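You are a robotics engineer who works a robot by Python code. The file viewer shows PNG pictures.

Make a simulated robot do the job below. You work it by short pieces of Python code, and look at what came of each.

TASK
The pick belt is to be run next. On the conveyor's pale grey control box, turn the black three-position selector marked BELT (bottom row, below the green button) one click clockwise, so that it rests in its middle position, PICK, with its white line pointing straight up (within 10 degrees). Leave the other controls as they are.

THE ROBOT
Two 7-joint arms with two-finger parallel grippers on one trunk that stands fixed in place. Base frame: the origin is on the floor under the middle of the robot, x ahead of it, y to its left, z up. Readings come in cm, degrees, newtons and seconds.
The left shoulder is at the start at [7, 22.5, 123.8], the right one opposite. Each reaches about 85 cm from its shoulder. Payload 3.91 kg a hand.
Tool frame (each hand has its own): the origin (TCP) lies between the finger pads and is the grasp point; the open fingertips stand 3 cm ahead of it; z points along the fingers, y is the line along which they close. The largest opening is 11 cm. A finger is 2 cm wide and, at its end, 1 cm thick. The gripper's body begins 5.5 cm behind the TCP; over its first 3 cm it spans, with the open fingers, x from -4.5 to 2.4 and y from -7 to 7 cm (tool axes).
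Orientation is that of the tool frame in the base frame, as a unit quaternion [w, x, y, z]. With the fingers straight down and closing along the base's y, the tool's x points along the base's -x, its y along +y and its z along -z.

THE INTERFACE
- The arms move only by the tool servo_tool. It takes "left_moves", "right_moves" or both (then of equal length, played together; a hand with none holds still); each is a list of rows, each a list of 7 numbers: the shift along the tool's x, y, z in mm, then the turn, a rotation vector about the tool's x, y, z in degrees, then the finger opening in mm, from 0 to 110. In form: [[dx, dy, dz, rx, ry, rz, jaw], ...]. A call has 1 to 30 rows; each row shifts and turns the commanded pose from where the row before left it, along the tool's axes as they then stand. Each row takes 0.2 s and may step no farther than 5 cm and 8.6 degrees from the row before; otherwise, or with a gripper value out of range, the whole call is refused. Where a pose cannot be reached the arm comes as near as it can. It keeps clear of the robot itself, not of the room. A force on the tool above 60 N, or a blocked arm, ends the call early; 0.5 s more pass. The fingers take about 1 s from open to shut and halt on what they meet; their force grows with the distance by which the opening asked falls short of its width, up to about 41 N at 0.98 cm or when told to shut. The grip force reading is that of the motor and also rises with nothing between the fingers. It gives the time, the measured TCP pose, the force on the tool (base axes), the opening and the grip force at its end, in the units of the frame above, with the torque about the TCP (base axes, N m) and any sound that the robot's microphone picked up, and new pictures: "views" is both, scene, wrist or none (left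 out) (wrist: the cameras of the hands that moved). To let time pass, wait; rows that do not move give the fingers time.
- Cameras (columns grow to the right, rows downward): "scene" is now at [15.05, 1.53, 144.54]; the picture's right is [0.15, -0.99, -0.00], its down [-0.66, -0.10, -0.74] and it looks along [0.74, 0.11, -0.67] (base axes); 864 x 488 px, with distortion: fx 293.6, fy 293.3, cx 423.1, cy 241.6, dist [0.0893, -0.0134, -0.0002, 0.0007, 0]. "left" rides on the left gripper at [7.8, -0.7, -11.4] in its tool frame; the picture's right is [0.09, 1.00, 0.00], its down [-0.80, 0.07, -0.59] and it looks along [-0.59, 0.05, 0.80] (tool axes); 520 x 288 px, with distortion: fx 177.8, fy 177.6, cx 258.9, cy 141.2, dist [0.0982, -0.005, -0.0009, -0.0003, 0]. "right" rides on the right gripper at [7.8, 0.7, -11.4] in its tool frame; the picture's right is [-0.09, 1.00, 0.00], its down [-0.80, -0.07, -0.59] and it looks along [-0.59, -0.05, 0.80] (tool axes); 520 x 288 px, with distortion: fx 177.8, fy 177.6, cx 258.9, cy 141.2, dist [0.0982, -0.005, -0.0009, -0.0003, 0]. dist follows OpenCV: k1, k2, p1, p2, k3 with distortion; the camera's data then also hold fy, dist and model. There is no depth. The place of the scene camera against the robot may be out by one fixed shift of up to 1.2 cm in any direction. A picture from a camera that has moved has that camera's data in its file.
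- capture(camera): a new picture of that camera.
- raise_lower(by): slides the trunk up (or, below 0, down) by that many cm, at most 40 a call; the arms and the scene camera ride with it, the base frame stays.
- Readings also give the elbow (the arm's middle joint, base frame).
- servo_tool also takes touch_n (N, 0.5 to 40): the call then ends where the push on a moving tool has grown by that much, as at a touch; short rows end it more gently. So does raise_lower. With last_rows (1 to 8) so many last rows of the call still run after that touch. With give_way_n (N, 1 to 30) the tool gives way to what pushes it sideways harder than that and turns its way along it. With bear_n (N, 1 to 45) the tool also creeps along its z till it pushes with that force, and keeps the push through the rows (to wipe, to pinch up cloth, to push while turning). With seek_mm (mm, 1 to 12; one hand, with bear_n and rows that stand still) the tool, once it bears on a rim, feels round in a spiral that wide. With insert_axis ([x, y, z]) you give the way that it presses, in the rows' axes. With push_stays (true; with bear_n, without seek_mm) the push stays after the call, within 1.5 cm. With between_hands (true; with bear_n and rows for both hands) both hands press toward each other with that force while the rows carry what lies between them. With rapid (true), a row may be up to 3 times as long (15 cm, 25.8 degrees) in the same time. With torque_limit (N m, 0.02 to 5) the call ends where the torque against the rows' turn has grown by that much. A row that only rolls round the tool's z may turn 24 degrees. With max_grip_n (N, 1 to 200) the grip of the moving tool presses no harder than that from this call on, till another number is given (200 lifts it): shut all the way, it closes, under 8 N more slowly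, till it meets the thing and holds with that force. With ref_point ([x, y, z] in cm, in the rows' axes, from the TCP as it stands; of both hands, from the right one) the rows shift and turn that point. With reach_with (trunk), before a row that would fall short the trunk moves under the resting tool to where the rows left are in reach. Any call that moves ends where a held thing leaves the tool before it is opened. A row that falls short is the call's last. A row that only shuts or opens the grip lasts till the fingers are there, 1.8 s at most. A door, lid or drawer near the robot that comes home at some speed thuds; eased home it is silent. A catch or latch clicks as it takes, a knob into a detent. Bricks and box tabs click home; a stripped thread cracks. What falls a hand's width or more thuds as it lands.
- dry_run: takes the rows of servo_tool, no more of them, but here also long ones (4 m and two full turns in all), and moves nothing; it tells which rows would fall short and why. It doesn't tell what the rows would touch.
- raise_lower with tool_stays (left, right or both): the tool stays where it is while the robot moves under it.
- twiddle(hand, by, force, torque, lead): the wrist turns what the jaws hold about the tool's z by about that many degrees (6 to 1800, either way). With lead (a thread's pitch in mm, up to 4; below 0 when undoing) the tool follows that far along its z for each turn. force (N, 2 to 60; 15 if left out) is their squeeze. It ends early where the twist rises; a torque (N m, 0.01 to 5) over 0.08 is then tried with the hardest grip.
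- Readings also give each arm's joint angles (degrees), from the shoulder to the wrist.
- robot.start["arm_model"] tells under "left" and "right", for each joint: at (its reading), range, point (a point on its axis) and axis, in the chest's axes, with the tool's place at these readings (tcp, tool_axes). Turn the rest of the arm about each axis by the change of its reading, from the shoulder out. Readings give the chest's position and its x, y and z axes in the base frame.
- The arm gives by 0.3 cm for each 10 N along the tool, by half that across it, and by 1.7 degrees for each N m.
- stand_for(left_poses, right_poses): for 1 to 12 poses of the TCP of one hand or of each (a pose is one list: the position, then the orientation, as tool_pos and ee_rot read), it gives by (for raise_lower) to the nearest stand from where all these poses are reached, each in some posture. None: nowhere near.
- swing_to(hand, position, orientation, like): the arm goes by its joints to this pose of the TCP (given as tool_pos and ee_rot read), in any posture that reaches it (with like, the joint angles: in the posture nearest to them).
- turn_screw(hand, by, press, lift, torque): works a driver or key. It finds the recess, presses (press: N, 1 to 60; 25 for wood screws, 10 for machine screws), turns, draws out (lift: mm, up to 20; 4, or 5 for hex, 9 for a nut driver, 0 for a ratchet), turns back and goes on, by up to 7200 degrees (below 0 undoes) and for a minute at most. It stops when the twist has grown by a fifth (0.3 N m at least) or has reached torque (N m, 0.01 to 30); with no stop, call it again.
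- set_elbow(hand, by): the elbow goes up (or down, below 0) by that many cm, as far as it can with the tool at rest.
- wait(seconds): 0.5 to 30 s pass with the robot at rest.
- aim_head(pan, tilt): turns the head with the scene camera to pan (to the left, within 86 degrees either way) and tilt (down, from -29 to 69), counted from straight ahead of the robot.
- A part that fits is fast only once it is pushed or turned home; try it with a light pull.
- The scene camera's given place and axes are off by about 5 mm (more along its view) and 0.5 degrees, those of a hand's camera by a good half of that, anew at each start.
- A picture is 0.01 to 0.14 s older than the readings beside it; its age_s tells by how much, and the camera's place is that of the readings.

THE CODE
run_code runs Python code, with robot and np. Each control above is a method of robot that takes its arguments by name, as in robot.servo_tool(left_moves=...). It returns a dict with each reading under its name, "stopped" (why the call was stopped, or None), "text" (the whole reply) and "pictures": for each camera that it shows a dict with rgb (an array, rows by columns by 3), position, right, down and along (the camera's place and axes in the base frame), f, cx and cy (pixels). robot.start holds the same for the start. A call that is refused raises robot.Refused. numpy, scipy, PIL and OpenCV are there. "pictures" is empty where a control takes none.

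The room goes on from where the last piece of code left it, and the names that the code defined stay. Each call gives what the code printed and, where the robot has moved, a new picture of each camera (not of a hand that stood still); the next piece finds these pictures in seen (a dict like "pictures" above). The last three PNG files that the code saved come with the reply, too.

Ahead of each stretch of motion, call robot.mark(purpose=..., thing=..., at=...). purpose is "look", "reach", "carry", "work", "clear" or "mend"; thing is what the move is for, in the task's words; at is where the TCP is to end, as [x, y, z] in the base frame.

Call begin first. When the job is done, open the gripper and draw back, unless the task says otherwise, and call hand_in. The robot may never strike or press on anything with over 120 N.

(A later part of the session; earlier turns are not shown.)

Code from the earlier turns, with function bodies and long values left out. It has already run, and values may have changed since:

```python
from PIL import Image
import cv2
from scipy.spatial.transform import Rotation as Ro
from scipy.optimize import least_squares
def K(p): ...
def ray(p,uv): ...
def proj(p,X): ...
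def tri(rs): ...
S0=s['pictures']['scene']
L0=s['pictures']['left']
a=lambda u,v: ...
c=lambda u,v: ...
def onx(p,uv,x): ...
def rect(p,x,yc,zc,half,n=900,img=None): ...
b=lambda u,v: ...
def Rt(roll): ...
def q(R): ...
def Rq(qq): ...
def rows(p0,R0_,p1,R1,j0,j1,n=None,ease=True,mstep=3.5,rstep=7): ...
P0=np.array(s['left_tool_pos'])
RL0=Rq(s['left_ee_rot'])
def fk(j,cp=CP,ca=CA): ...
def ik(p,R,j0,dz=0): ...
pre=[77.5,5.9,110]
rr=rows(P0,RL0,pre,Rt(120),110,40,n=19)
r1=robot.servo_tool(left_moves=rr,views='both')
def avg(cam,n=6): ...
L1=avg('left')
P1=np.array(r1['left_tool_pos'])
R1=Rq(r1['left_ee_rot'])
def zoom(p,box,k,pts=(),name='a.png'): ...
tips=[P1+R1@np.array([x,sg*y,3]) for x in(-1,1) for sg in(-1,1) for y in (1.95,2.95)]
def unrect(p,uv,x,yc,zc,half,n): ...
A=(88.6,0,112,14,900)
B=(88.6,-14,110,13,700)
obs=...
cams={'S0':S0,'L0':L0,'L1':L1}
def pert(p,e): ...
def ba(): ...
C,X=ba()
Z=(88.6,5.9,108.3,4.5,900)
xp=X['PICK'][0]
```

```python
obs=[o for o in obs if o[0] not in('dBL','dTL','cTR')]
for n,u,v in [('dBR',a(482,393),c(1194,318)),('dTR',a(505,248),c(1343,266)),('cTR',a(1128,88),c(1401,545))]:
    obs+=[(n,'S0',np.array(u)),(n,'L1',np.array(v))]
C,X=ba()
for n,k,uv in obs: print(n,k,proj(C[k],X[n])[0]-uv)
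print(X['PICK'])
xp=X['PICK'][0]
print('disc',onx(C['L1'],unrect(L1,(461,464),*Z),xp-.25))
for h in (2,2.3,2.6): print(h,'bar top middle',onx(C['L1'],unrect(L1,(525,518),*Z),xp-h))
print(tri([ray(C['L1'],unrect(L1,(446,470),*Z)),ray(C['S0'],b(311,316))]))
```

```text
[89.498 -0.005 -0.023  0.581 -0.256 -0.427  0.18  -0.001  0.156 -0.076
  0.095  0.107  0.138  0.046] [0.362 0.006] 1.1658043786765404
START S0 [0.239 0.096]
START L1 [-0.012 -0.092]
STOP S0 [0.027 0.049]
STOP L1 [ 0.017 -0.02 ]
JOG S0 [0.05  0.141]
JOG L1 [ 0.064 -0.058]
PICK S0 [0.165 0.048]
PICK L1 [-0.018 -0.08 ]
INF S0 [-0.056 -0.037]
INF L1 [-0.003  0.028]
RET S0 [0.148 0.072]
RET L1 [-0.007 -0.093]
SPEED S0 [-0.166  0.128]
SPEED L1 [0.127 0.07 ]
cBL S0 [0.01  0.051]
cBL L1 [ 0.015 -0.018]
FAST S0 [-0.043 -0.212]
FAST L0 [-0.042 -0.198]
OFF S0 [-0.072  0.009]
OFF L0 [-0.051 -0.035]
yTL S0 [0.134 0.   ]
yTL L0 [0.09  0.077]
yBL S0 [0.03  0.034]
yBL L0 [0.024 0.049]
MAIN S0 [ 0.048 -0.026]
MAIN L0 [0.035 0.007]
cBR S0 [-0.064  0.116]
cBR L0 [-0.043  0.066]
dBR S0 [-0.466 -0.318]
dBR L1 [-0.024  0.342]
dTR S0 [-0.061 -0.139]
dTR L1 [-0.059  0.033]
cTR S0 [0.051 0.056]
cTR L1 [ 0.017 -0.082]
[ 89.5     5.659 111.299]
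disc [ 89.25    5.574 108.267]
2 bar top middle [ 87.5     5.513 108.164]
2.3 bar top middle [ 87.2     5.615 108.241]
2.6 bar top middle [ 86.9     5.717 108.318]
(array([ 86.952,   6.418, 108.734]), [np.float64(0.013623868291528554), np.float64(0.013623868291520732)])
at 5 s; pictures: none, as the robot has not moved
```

```python
tg=[82.8,5.62,108.25]
robot.mark(purpose='reach',thing='BELT selector',at=tg)
r2=robot.servo_tool(left_moves=rows(P1,R1,tg,Rt(120),40,26,n=6),views='both');print(r2['text'])
P2=np.array(r2['left_tool_pos']);R2=Rq(r2['left_ee_rot'])
L2=avg('left')
op=r2['left_opening']/2
zoom(L2,(205,70,315,160),11,[P2+R2@np.array([x,sg*op,3]) for x in(-1,1) for sg in(-1,0,1)])
A2=(89.5,0,112,14,900)
Image.fromarray(np.hstack([rect(L1,*A2),rect(L2,*A2)])).save('b.png')
Image.fromarray(np.hstack([rect(L1,89.5,5.6,108.25,4.5),rect(L2,89.5,5.6,108.25,4.5)])).save('c.png')
```

```text
time: 6.7
left_tool_pos: [82.9, 5.62, 108.19]
left_ee_rot: [0.354, 0.614, 0.353, 0.611]
left_contact_force: [-0.6, -0.2, 0.0]
left_torque: [0.03, 0.0, 0.01]
left_opening: 2.7
left_finger_force: 0.1
left_joint angles: [98.3, 2.3, -139.6, 53.8, -4.9, -45.9, 23.1]
left_elbow: [36.79, 22.43, 126.68]
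right_tool_pos: [51.46, -19.83, 128.22]
right_ee_rot: [-0.001, 0.0, 1.0, 0.0]
right_contact_force: [0.7, -0.1, -0.8]
right_torque: [0.02, -0.02, -0.01]
right_opening: 10.99
right_finger_force: 0.1
right_joint angles: [153.9, 11.0, -146.0, 75.4, -84.0, 66.9, 124.4]
right_elbow: [21.45, -27.12, 149.39]
left joints allow a turn about the tool's z of: [200.0, -290.0]
trunk travel left (down, up): [-73.3, 20.7]
chest position: [0.68, -0.14, 123.68]
chest axes: [[1.0, 0.0, -0.0051], [0.0, 1.0, 0.0004], [0.0051, -0.0004, 1.0]]
head pan, tilt: [8.7, 41.6]
at 7 s; pictures: scene, left, a.png, b.png, c.png
```

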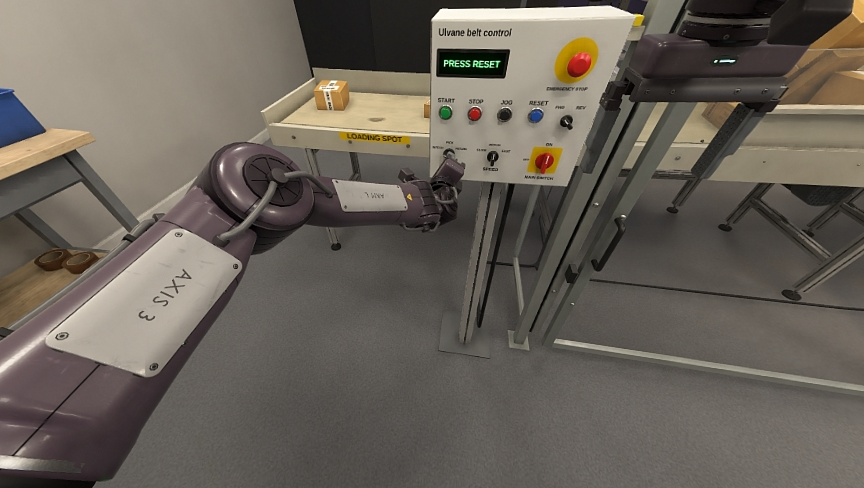

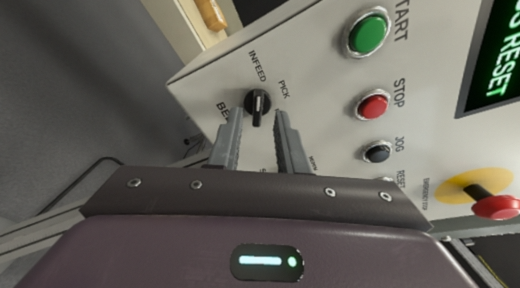

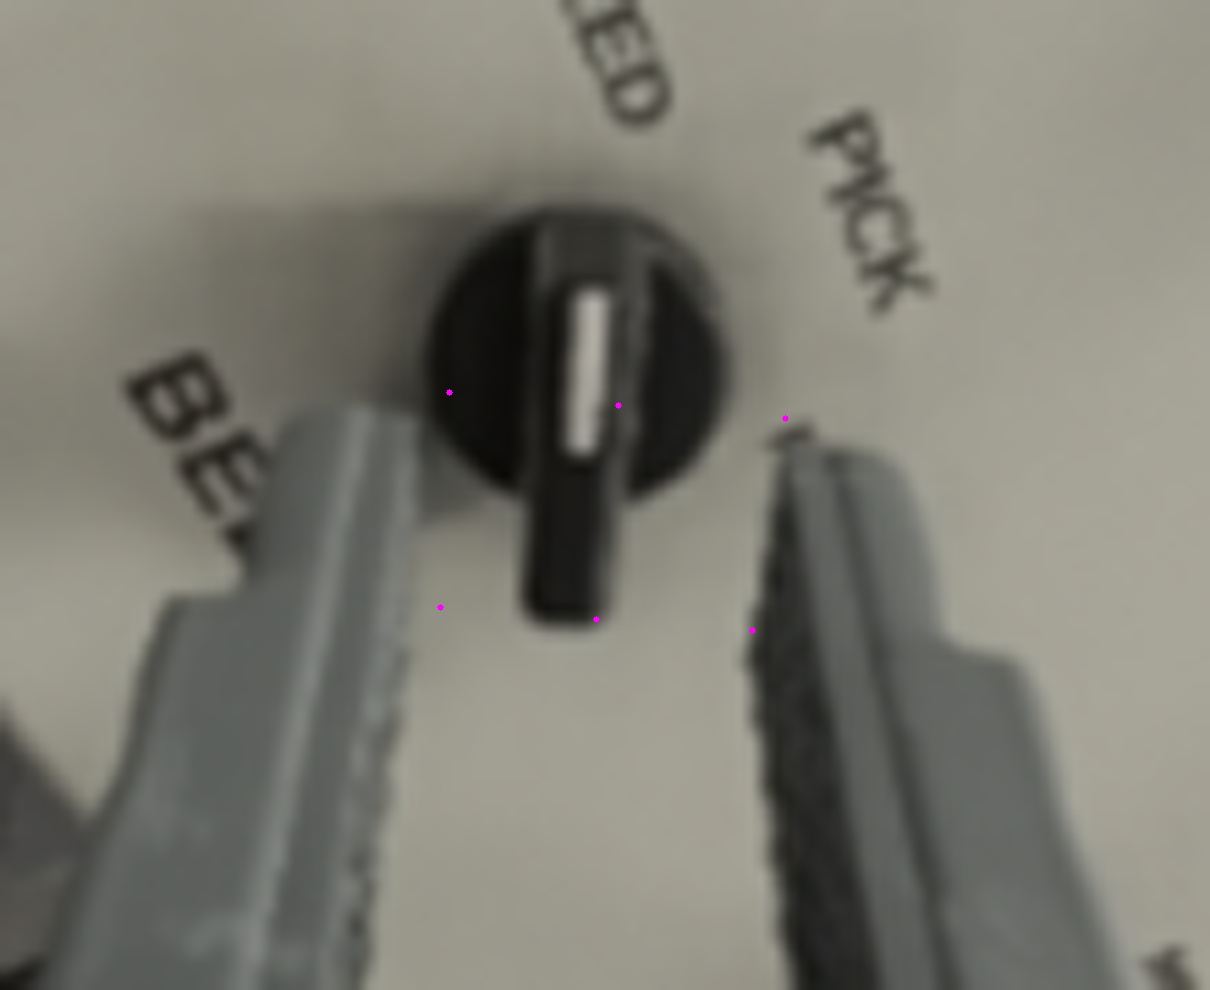

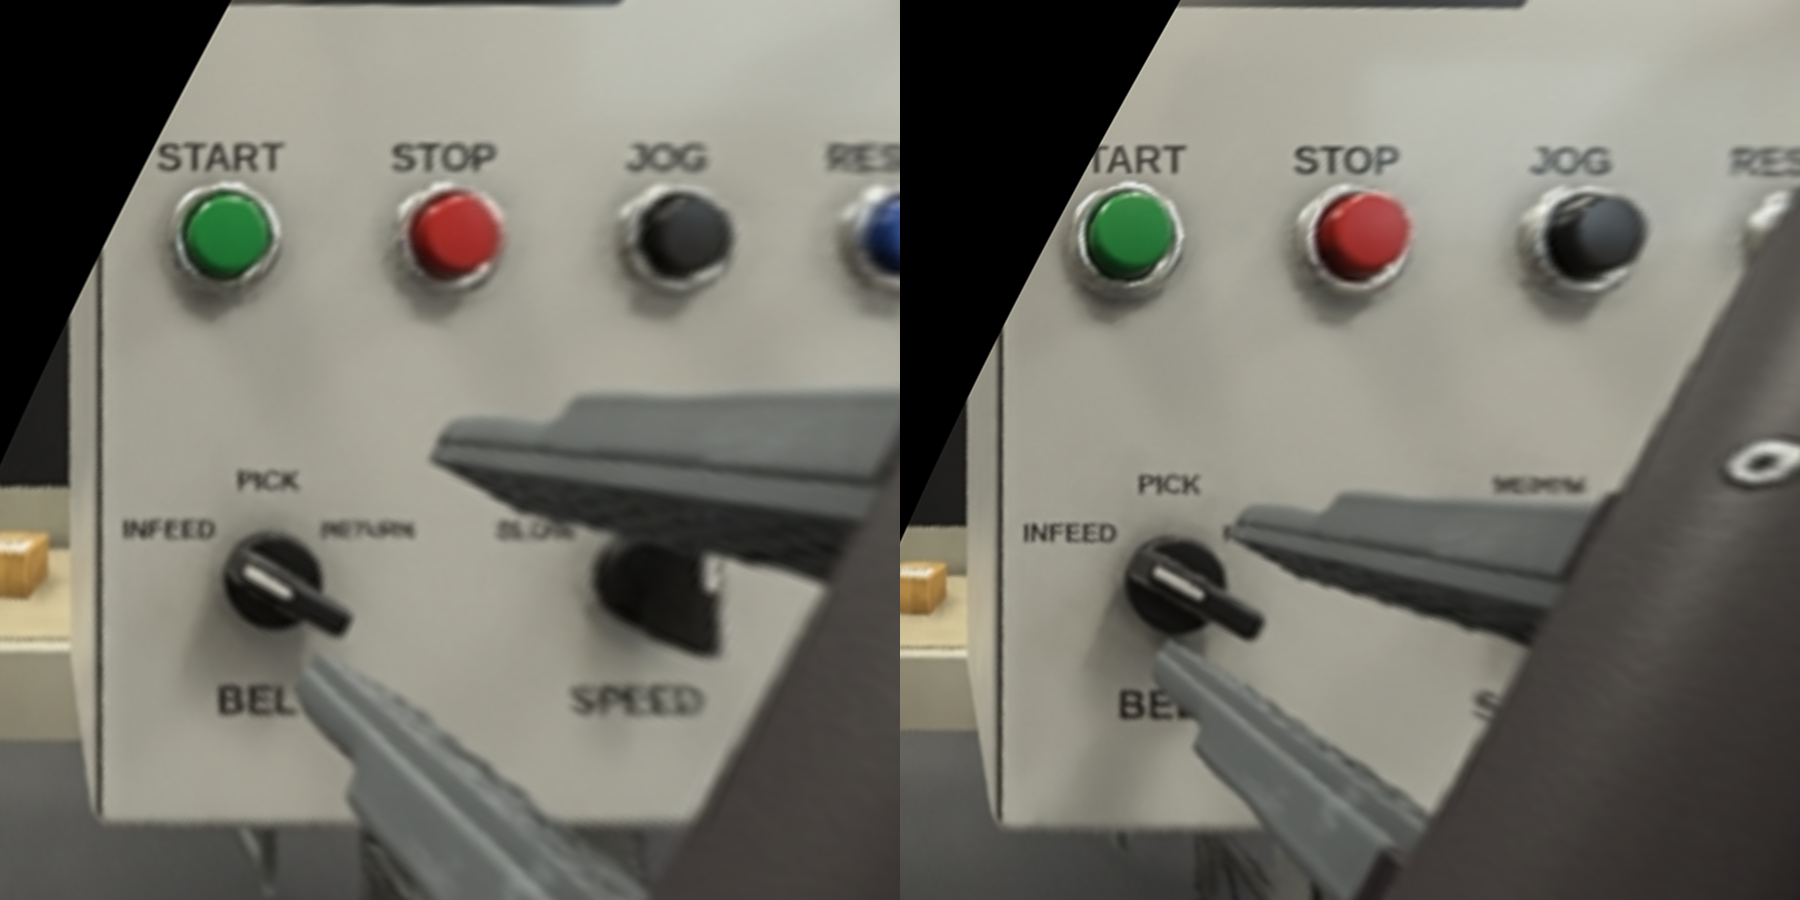

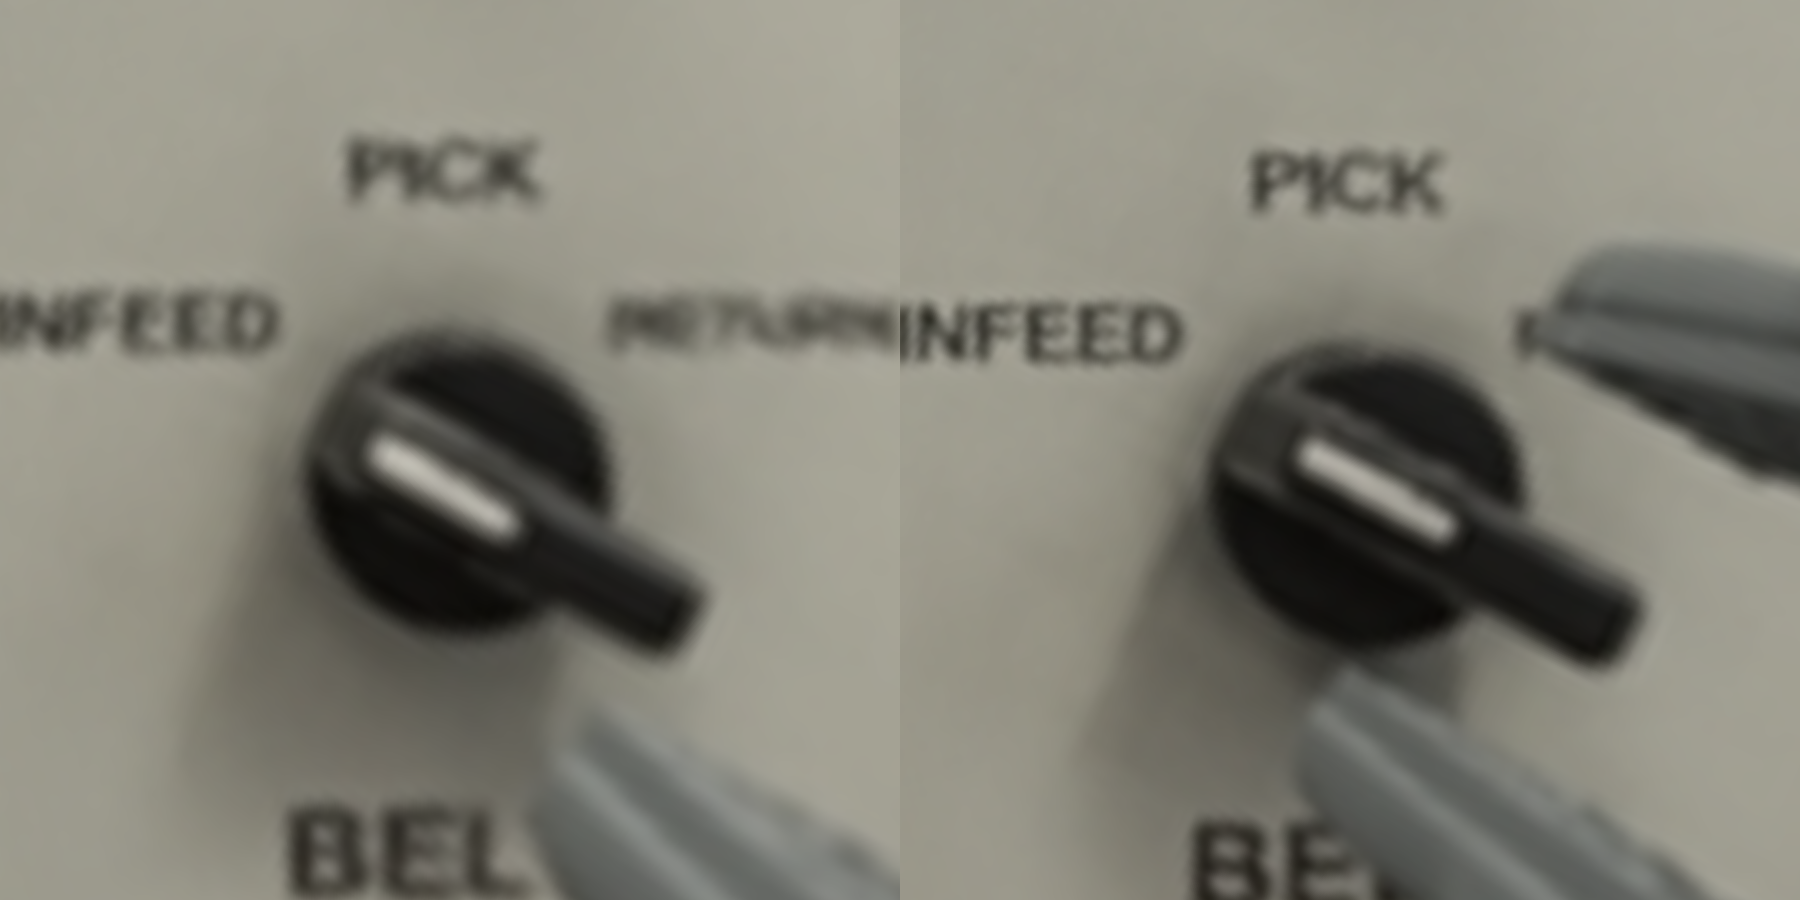

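```python
cams['L2']=L2
for n,u,v in [('STOP',(444,157),(446.5,160)),('JOG',(666,158),(670.5,161)),('PICK',(268,481),(269.5,484)),('INF',(169,529),(169.5,532.5)),('cBL',(103,823),(104,827)),('B',(220,700),(221,705))]:
    obs+=[(n+'2','L1',unrect(L1,u,*A2)),(n+'2','L2',unrect(L2,v,*A2))]
C,X=ba();xp=X['PICK'][0];print(X['PICK'],X['PICK2'])
Z2=(89.5,5.6,108.25,4.5,900)
print('cam in tool',R2.T@(L2['position']-P2))
for cc in (C['L2'],L2):
    D=onx(cc,unrect(L2,(467,495),*Z2),xp-.25);print('disc',D,R2.T@(D-P2))
    for h in (2,2.3,2.6):
        D=onx(cc,unrect(L2,(555,545),*Z2),xp-h);print(h,D,R2.T@(D-P2))
print(tri([ray(C['L2'],unrect(L2,(477,489),*Z2)),ray(C['L1'],unrect(L1,(446,470),*Z)),ray(C['S0'],b(311,316))]))
```

```text
[89.537 -0.005 -0.009  0.597 -0.272 -0.44   0.176  0.007  0.175 -0.108
  0.103  0.108  0.136  0.025] [0.296 0.006] 1.1677584506830385
[ 89.539   5.647 111.25 ] [ 89.539   5.633 111.218]
cam in tool [  7.826  -0.75  -11.444]
disc [ 89.289   5.556 108.164] [-0.041  0.015  6.389]
2 [ 87.539   5.495 108.076] [-0.145 -0.032  4.639]
2.3 [ 87.239   5.632 108.145] [ 0.007 -0.041  4.339]
2.6 [ 86.939   5.77  108.213] [ 0.159 -0.051  4.038]
disc [ 89.289   5.512 107.837] [-0.243 -0.246  6.39 ]
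2 [ 87.539   5.444 107.75 ] [-0.352 -0.289  4.641]
2.3 [ 87.239   5.582 107.82 ] [-0.199 -0.297  4.34 ]
2.6 [ 86.939   5.72  107.89 ] [-0.046 -0.306  4.039]
(array([ 86.996,   6.406, 108.679]), [np.float64(0.003334733931270785), np.float64(0.016227934974194926), np.float64(0.013889672897311496)])
at 7 s; pictures: none, as the robot has not moved
```

```python
dv=np.array([-.7,-1.2,26.])
robot.mark(purpose='reach',thing='BELT selector',at=(P2+R2@dv/10).tolist())
r3=robot.servo_tool(left_moves=[[*(dv/6).tolist(),0,0,0,26]]*6,touch_n=5,views='wrist');print(r3['text'])
L3=avg('left',3);zoom(L3,(205,80,315,170),11)
```

```text
time: 8.5
left_tool_pos: [85.52, 5.82, 108.1]
left_ee_rot: [0.354, 0.614, 0.353, 0.611]
left_contact_force: [0.1, 0.5, 0.7]
left_torque: [-0.02, -0.02, 0.01]
left_opening: 2.7
left_finger_force: 0.1
left_joint angles: [90.8, 2.0, -130.9, 42.1, 1.3, -40.1, 10.0]
left_elbow: [36.95, 22.01, 122.69]
right_tool_pos: [51.45, -19.83, 128.22]
right_ee_rot: [-0.001, 0.0, 1.0, 0.0]
right_contact_force: [-0.1, 0.0, -0.8]
right_torque: [0.0, -0.01, -0.02]
right_opening: 10.99
right_finger_force: 0.1
right_joint angles: [153.9, 10.9, -146.1, 75.3, -84.1, 67.0, 124.2]
right_elbow: [21.51, -27.14, 149.57]
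left joints allow a turn about the tool's z of: [200.0, -290.0]
trunk travel left (down, up): [-73.3, 20.7]
chest position: [0.63, -0.05, 123.65]
chest axes: [[1.0, 0.0, -0.0051], [0.0, 1.0, 0.0004], [0.0051, -0.0004, 1.0]]
head pan, tilt: [8.7, 41.6]
at 9 s; pictures: scene, left, a.png
```

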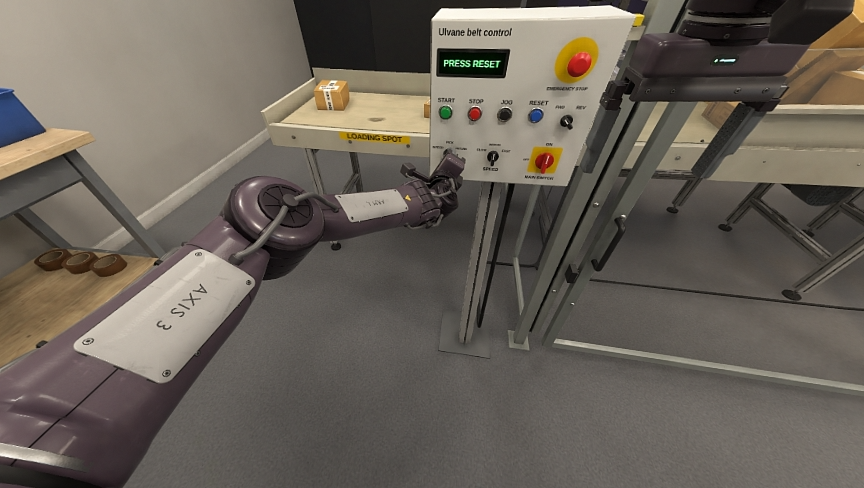

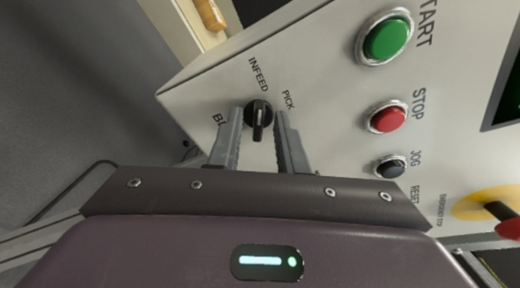

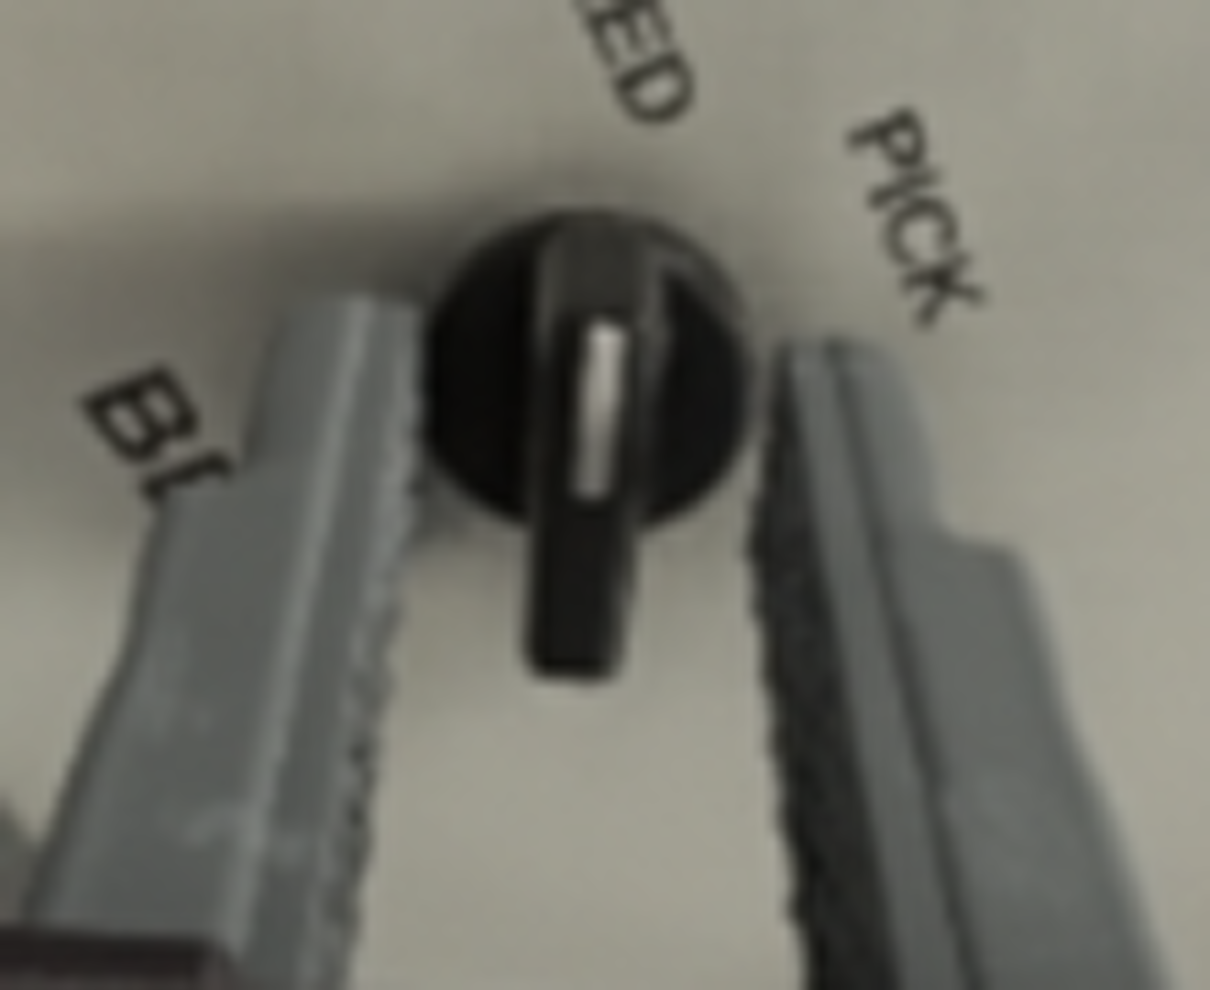

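```python
robot.mark(purpose='reach',thing='BELT selector',at=r3['left_tool_pos'])
r4=robot.servo_tool(left_moves=[[0,0,0,0,0,0,0]],max_grip_n=25,views='wrist');print(r4['text'][:330])
zoom(r4['pictures']['left'],(205,80,315,170),9)
```

```text
time: 10.4
left_tool_pos: [85.53, 5.81, 108.14]
left_ee_rot: [0.354, 0.614, 0.353, 0.611]
left_contact_force: [0.4, -0.4, 0.4]
left_mean force: [0.03, 0.1, 0.25]
left_torque: [0.01, 0.04, -0.03]
left_opening: 0.9
left_finger_force: 24.6
left_joint angles: [90.8, 2.0, -130.8, 42.1, 1.1, -40.0, 10.0]
left_elbow: [37.11, 22.03, 122
at 10 s; pictures: scene, left, a.png
```

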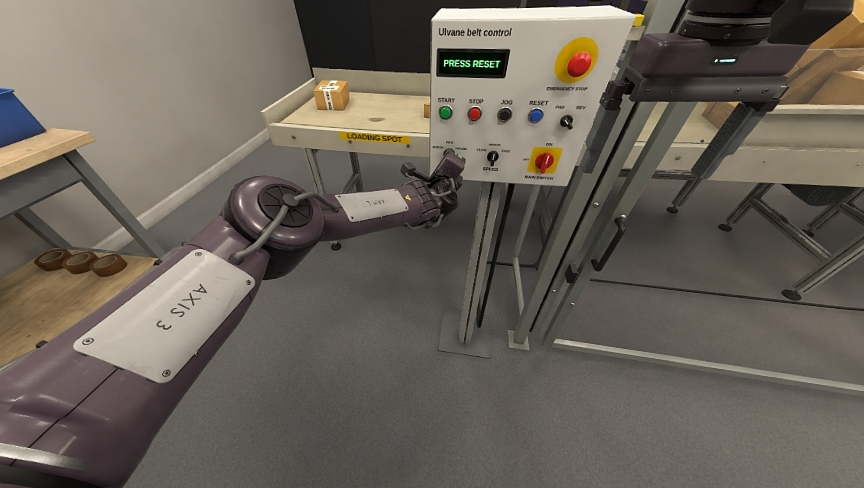

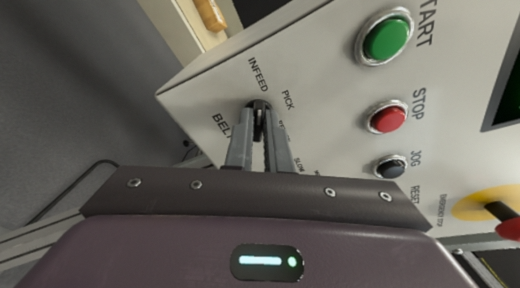

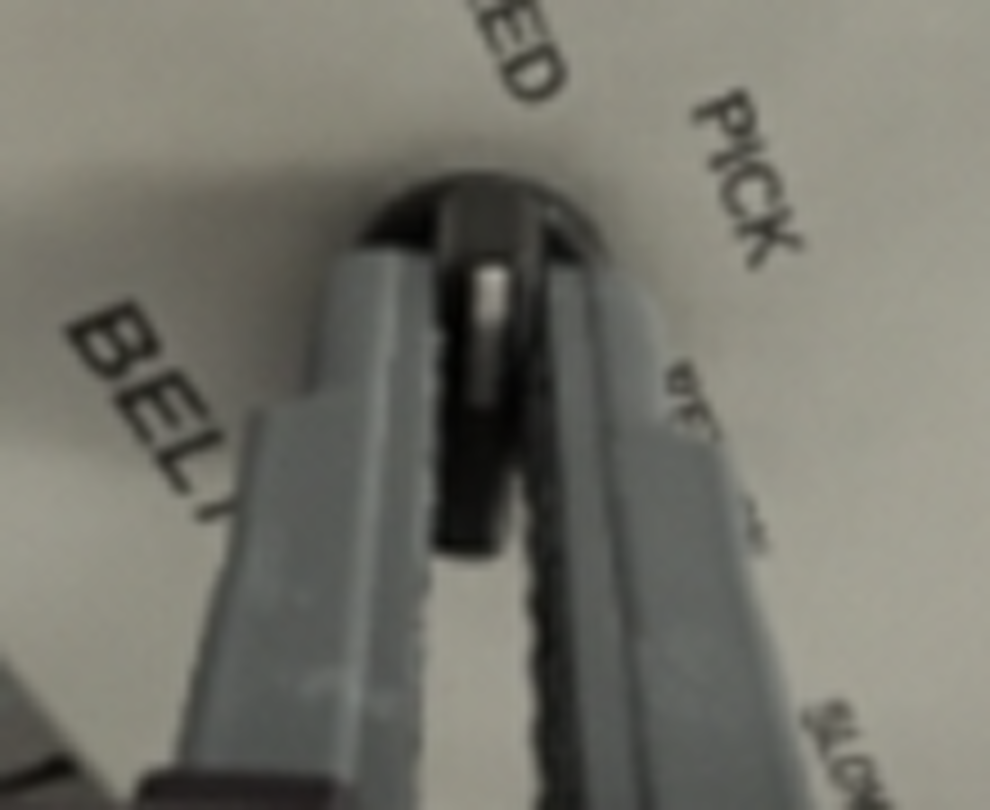

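```python
robot.mark(purpose='work',thing='BELT selector',at=r4['left_tool_pos'])
steps=[3,5]+[6.3]*7+[4.9,3]
r5=robot.servo_tool(left_moves=[[0,0,0,0,0,x,0] for x in steps],torque_limit=0.9,views='wrist');print(sum(steps),r5['stopped'],r5['text'])
L5=avg('left',3);zoom(L5,(205,70,315,160),9)
```

```text
60.0 None time: 12.9
left_tool_pos: [85.46, 5.53, 108.24]
left_ee_rot: [0.001, 0.707, -0.002, 0.707]
left_contact_force: [-0.6, -3.7, 3.5]
left_torque: [-0.06, -0.23, -0.02]
left_opening: 0.9
left_finger_force: 24.6
left_joint angles: [89.3, 2.8, -127.2, 41.6, 3.4, -39.7, -55.0]
left_elbow: [37.21, 22.46, 122.0]
right_tool_pos: [51.43, -19.91, 128.09]
right_ee_rot: [-0.001, 0.0, 1.0, 0.0]
right_contact_force: [0.1, -0.7, -0.4]
right_torque: [-0.03, 0.03, -0.02]
right_opening: 10.99
right_finger_force: 0.0
right_joint angles: [153.7, 11.0, -146.0, 75.2, -84.1, 66.9, 124.2]
right_elbow: [21.45, -27.16, 149.72]
left joints allow a turn about the tool's z of: [140.0, -280.0]
trunk travel left (down, up): [-73.3, 20.7]
chest position: [0.53, -0.18, 123.66]
chest axes: [[1.0, -0.0002, -0.0045], [0.0002, 1.0, 0.0011], [0.0045, -0.0011, 1.0]]
head pan, tilt: [8.7, 41.6]
heard: click
at 13 s; pictures: scene, left, a.png
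```

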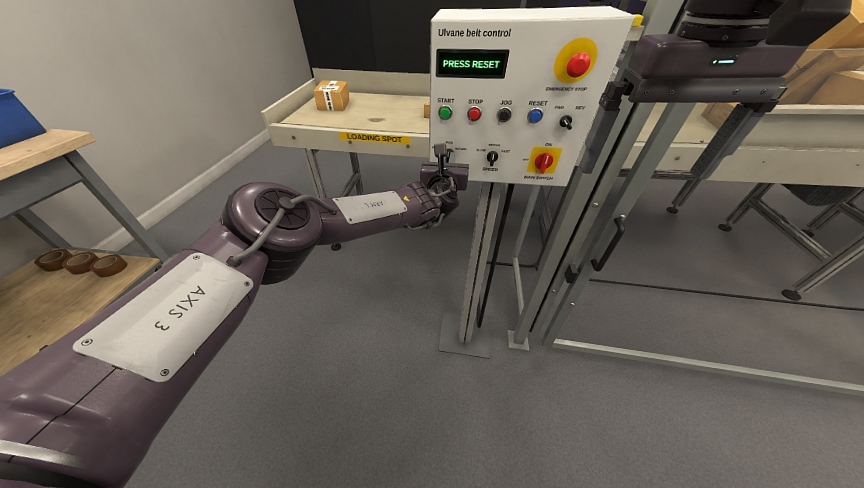

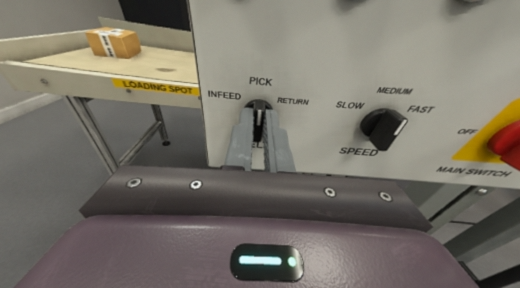

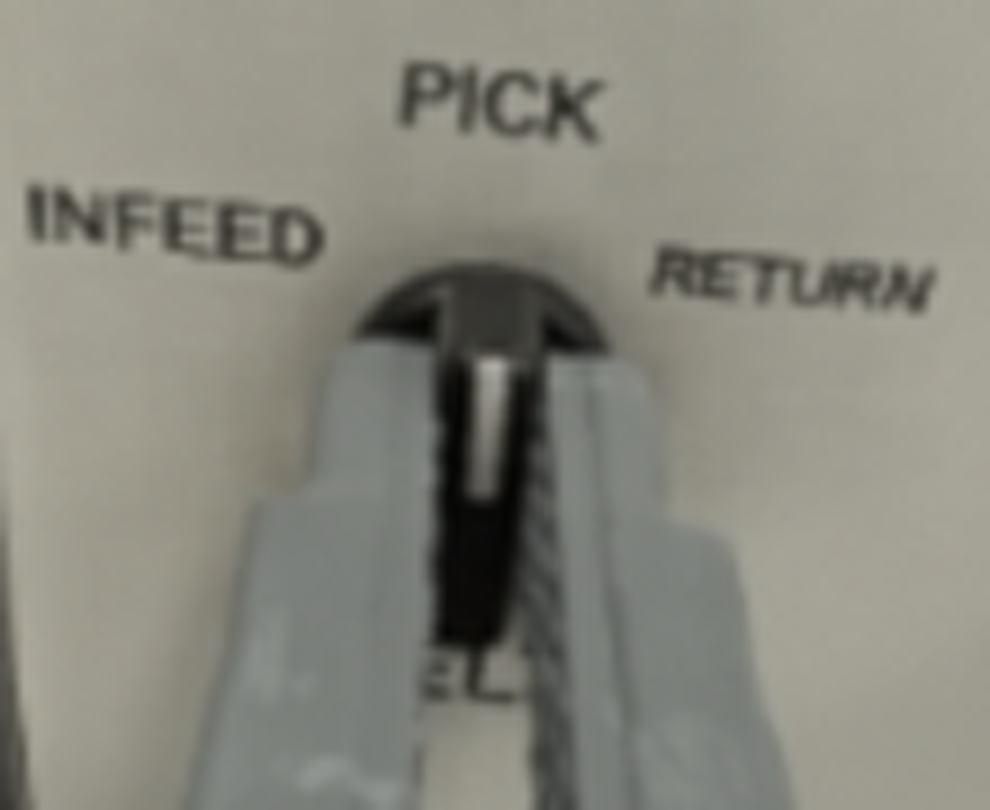

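```python
P5=np.array(r5['left_tool_pos'])
robot.mark(purpose='clear',thing='BELT selector',at=(P5+[-15,0,0]).tolist())
r6=robot.servo_tool(left_moves=[[0,0,0,0,0,0,45]]+[[0,0,-x,0,0,0,45] for x in (8,17,25,30,30,25,15)],views='both');print(r6['stopped'],r6['text'])
L6=avg('left',5);S6=avg('scene',3)
im=rect(L6,87.1,5.6,108.2,4.5);Image.fromarray(im).save('a.png')
g=im.mean(2);n,lab,st,ce=cv2.connectedComponentsWithStats((g>115).astype(np.uint8))
for i in range(1,n):
    if 500<st[i,4]<10000:
        y,x=np.nonzero(lab==i);w,V=np.linalg.eigh(np.cov(x,y));v=V[:,1]*-np.sign(V[1,1]);print(st[i],'deg from up',np.degrees(np.arctan2(v[0],-v[1])))
Image.fromarray(np.hstack([rect(S0,88.6,-7,120,20,800),rect(S6,88.6,-7,120,20,800)])).save('b.png')
```

```text
None time: 16.3
left_tool_pos: [70.47, 5.86, 108.12]
left_ee_rot: [0.0, 0.708, -0.002, 0.707]
left_contact_force: [-0.9, 0.2, 0.0]
left_torque: [0.03, 0.0, -0.03]
left_opening: 4.47
left_finger_force: 0.0
left_joint angles: [102.7, 19.4, -132.2, 90.4, 8.8, -67.3, -58.8]
left_elbow: [35.4, 30.94, 128.57]
right_tool_pos: [51.57, -19.71, 128.25]
right_ee_rot: [-0.001, 0.0, 1.0, 0.0]
right_contact_force: [0.1, -0.4, 0.0]
right_torque: [-0.01, -0.01, 0.02]
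right_opening: 10.99
right_finger_force: 0.1
right_joint angles: [153.7, 11.0, -146.0, 75.2, -84.1, 66.9, 124.2]
right_elbow: [21.45, -27.16, 149.72]
left joints allow a turn about the tool's z of: [170.0, -350.0]
trunk travel left (down, up): [-73.3, 20.7]
chest position: [0.56, -0.01, 123.81]
chest axes: [[1.0, 0.0, -0.0047], [0.0, 1.0, 0.0001], [0.0047, -0.0001, 1.0]]
head pan, tilt: [8.7, 41.6]
[ 434  303   35  144 4162] deg from up 1.4419815877674813
at 16 s; pictures: scene, left, a.png, b.png
```

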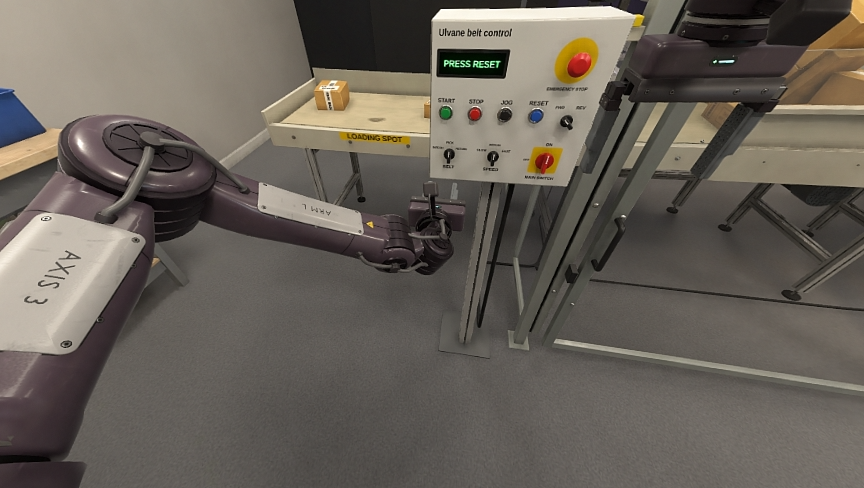

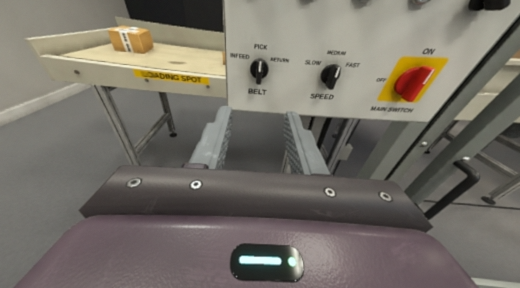

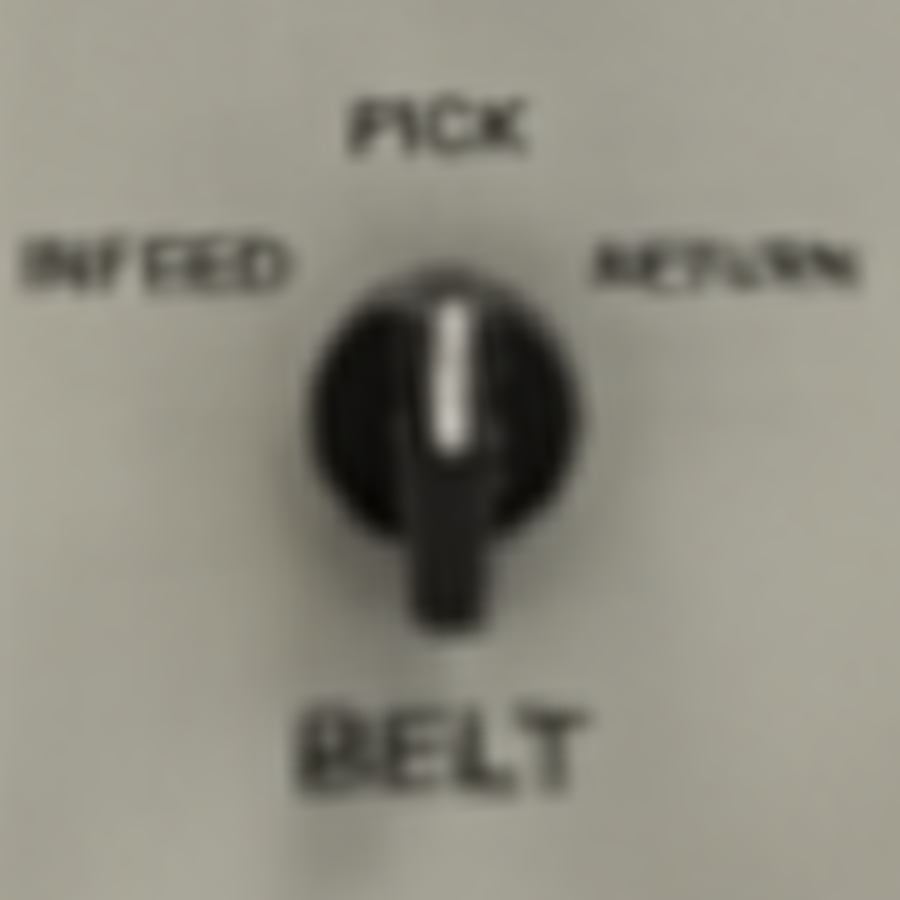

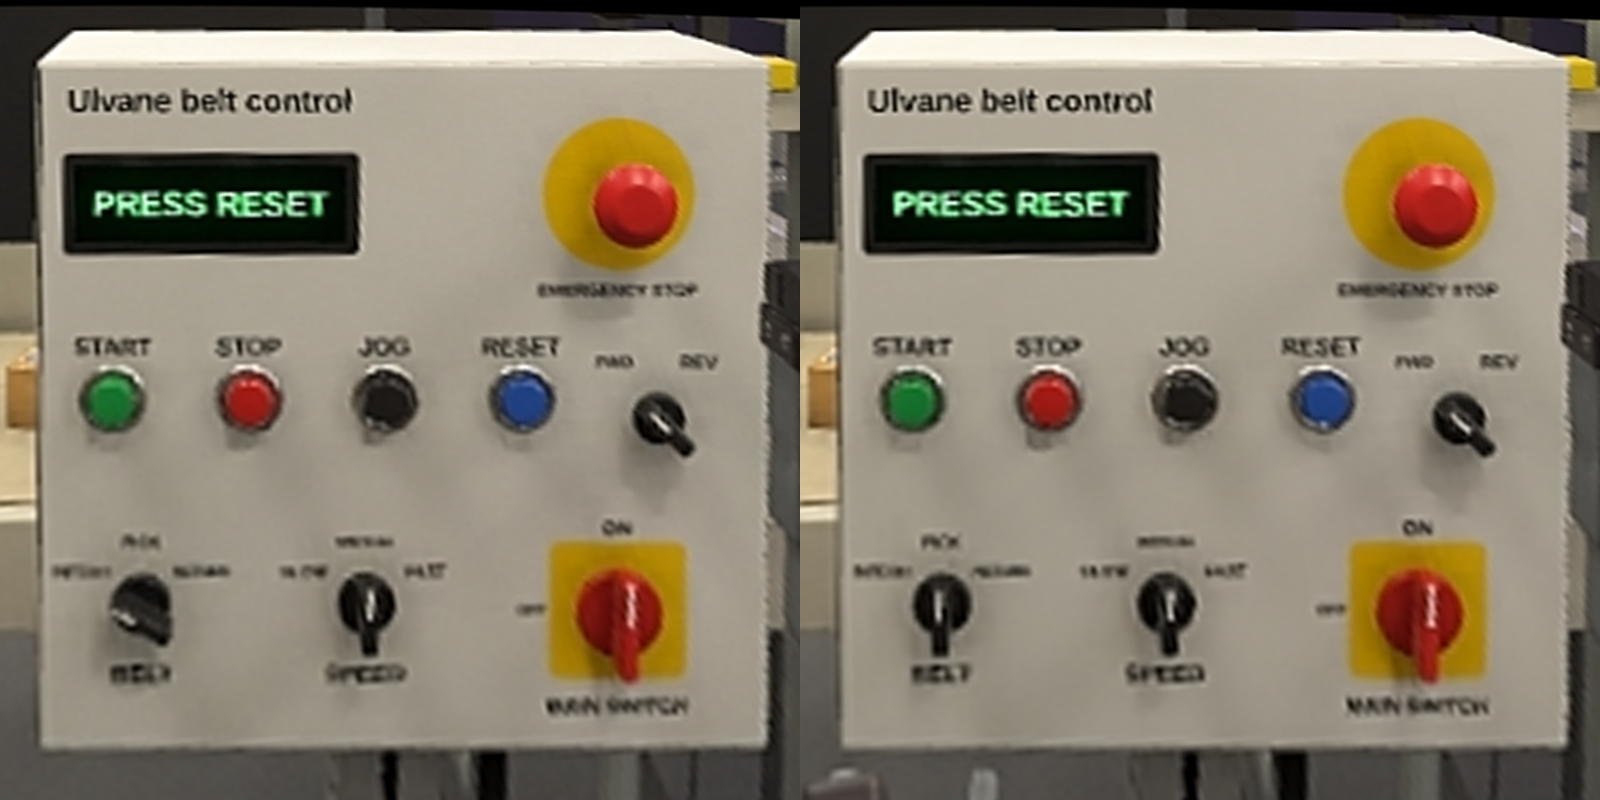

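Request:
hand_in()

```text
Handed in.
```

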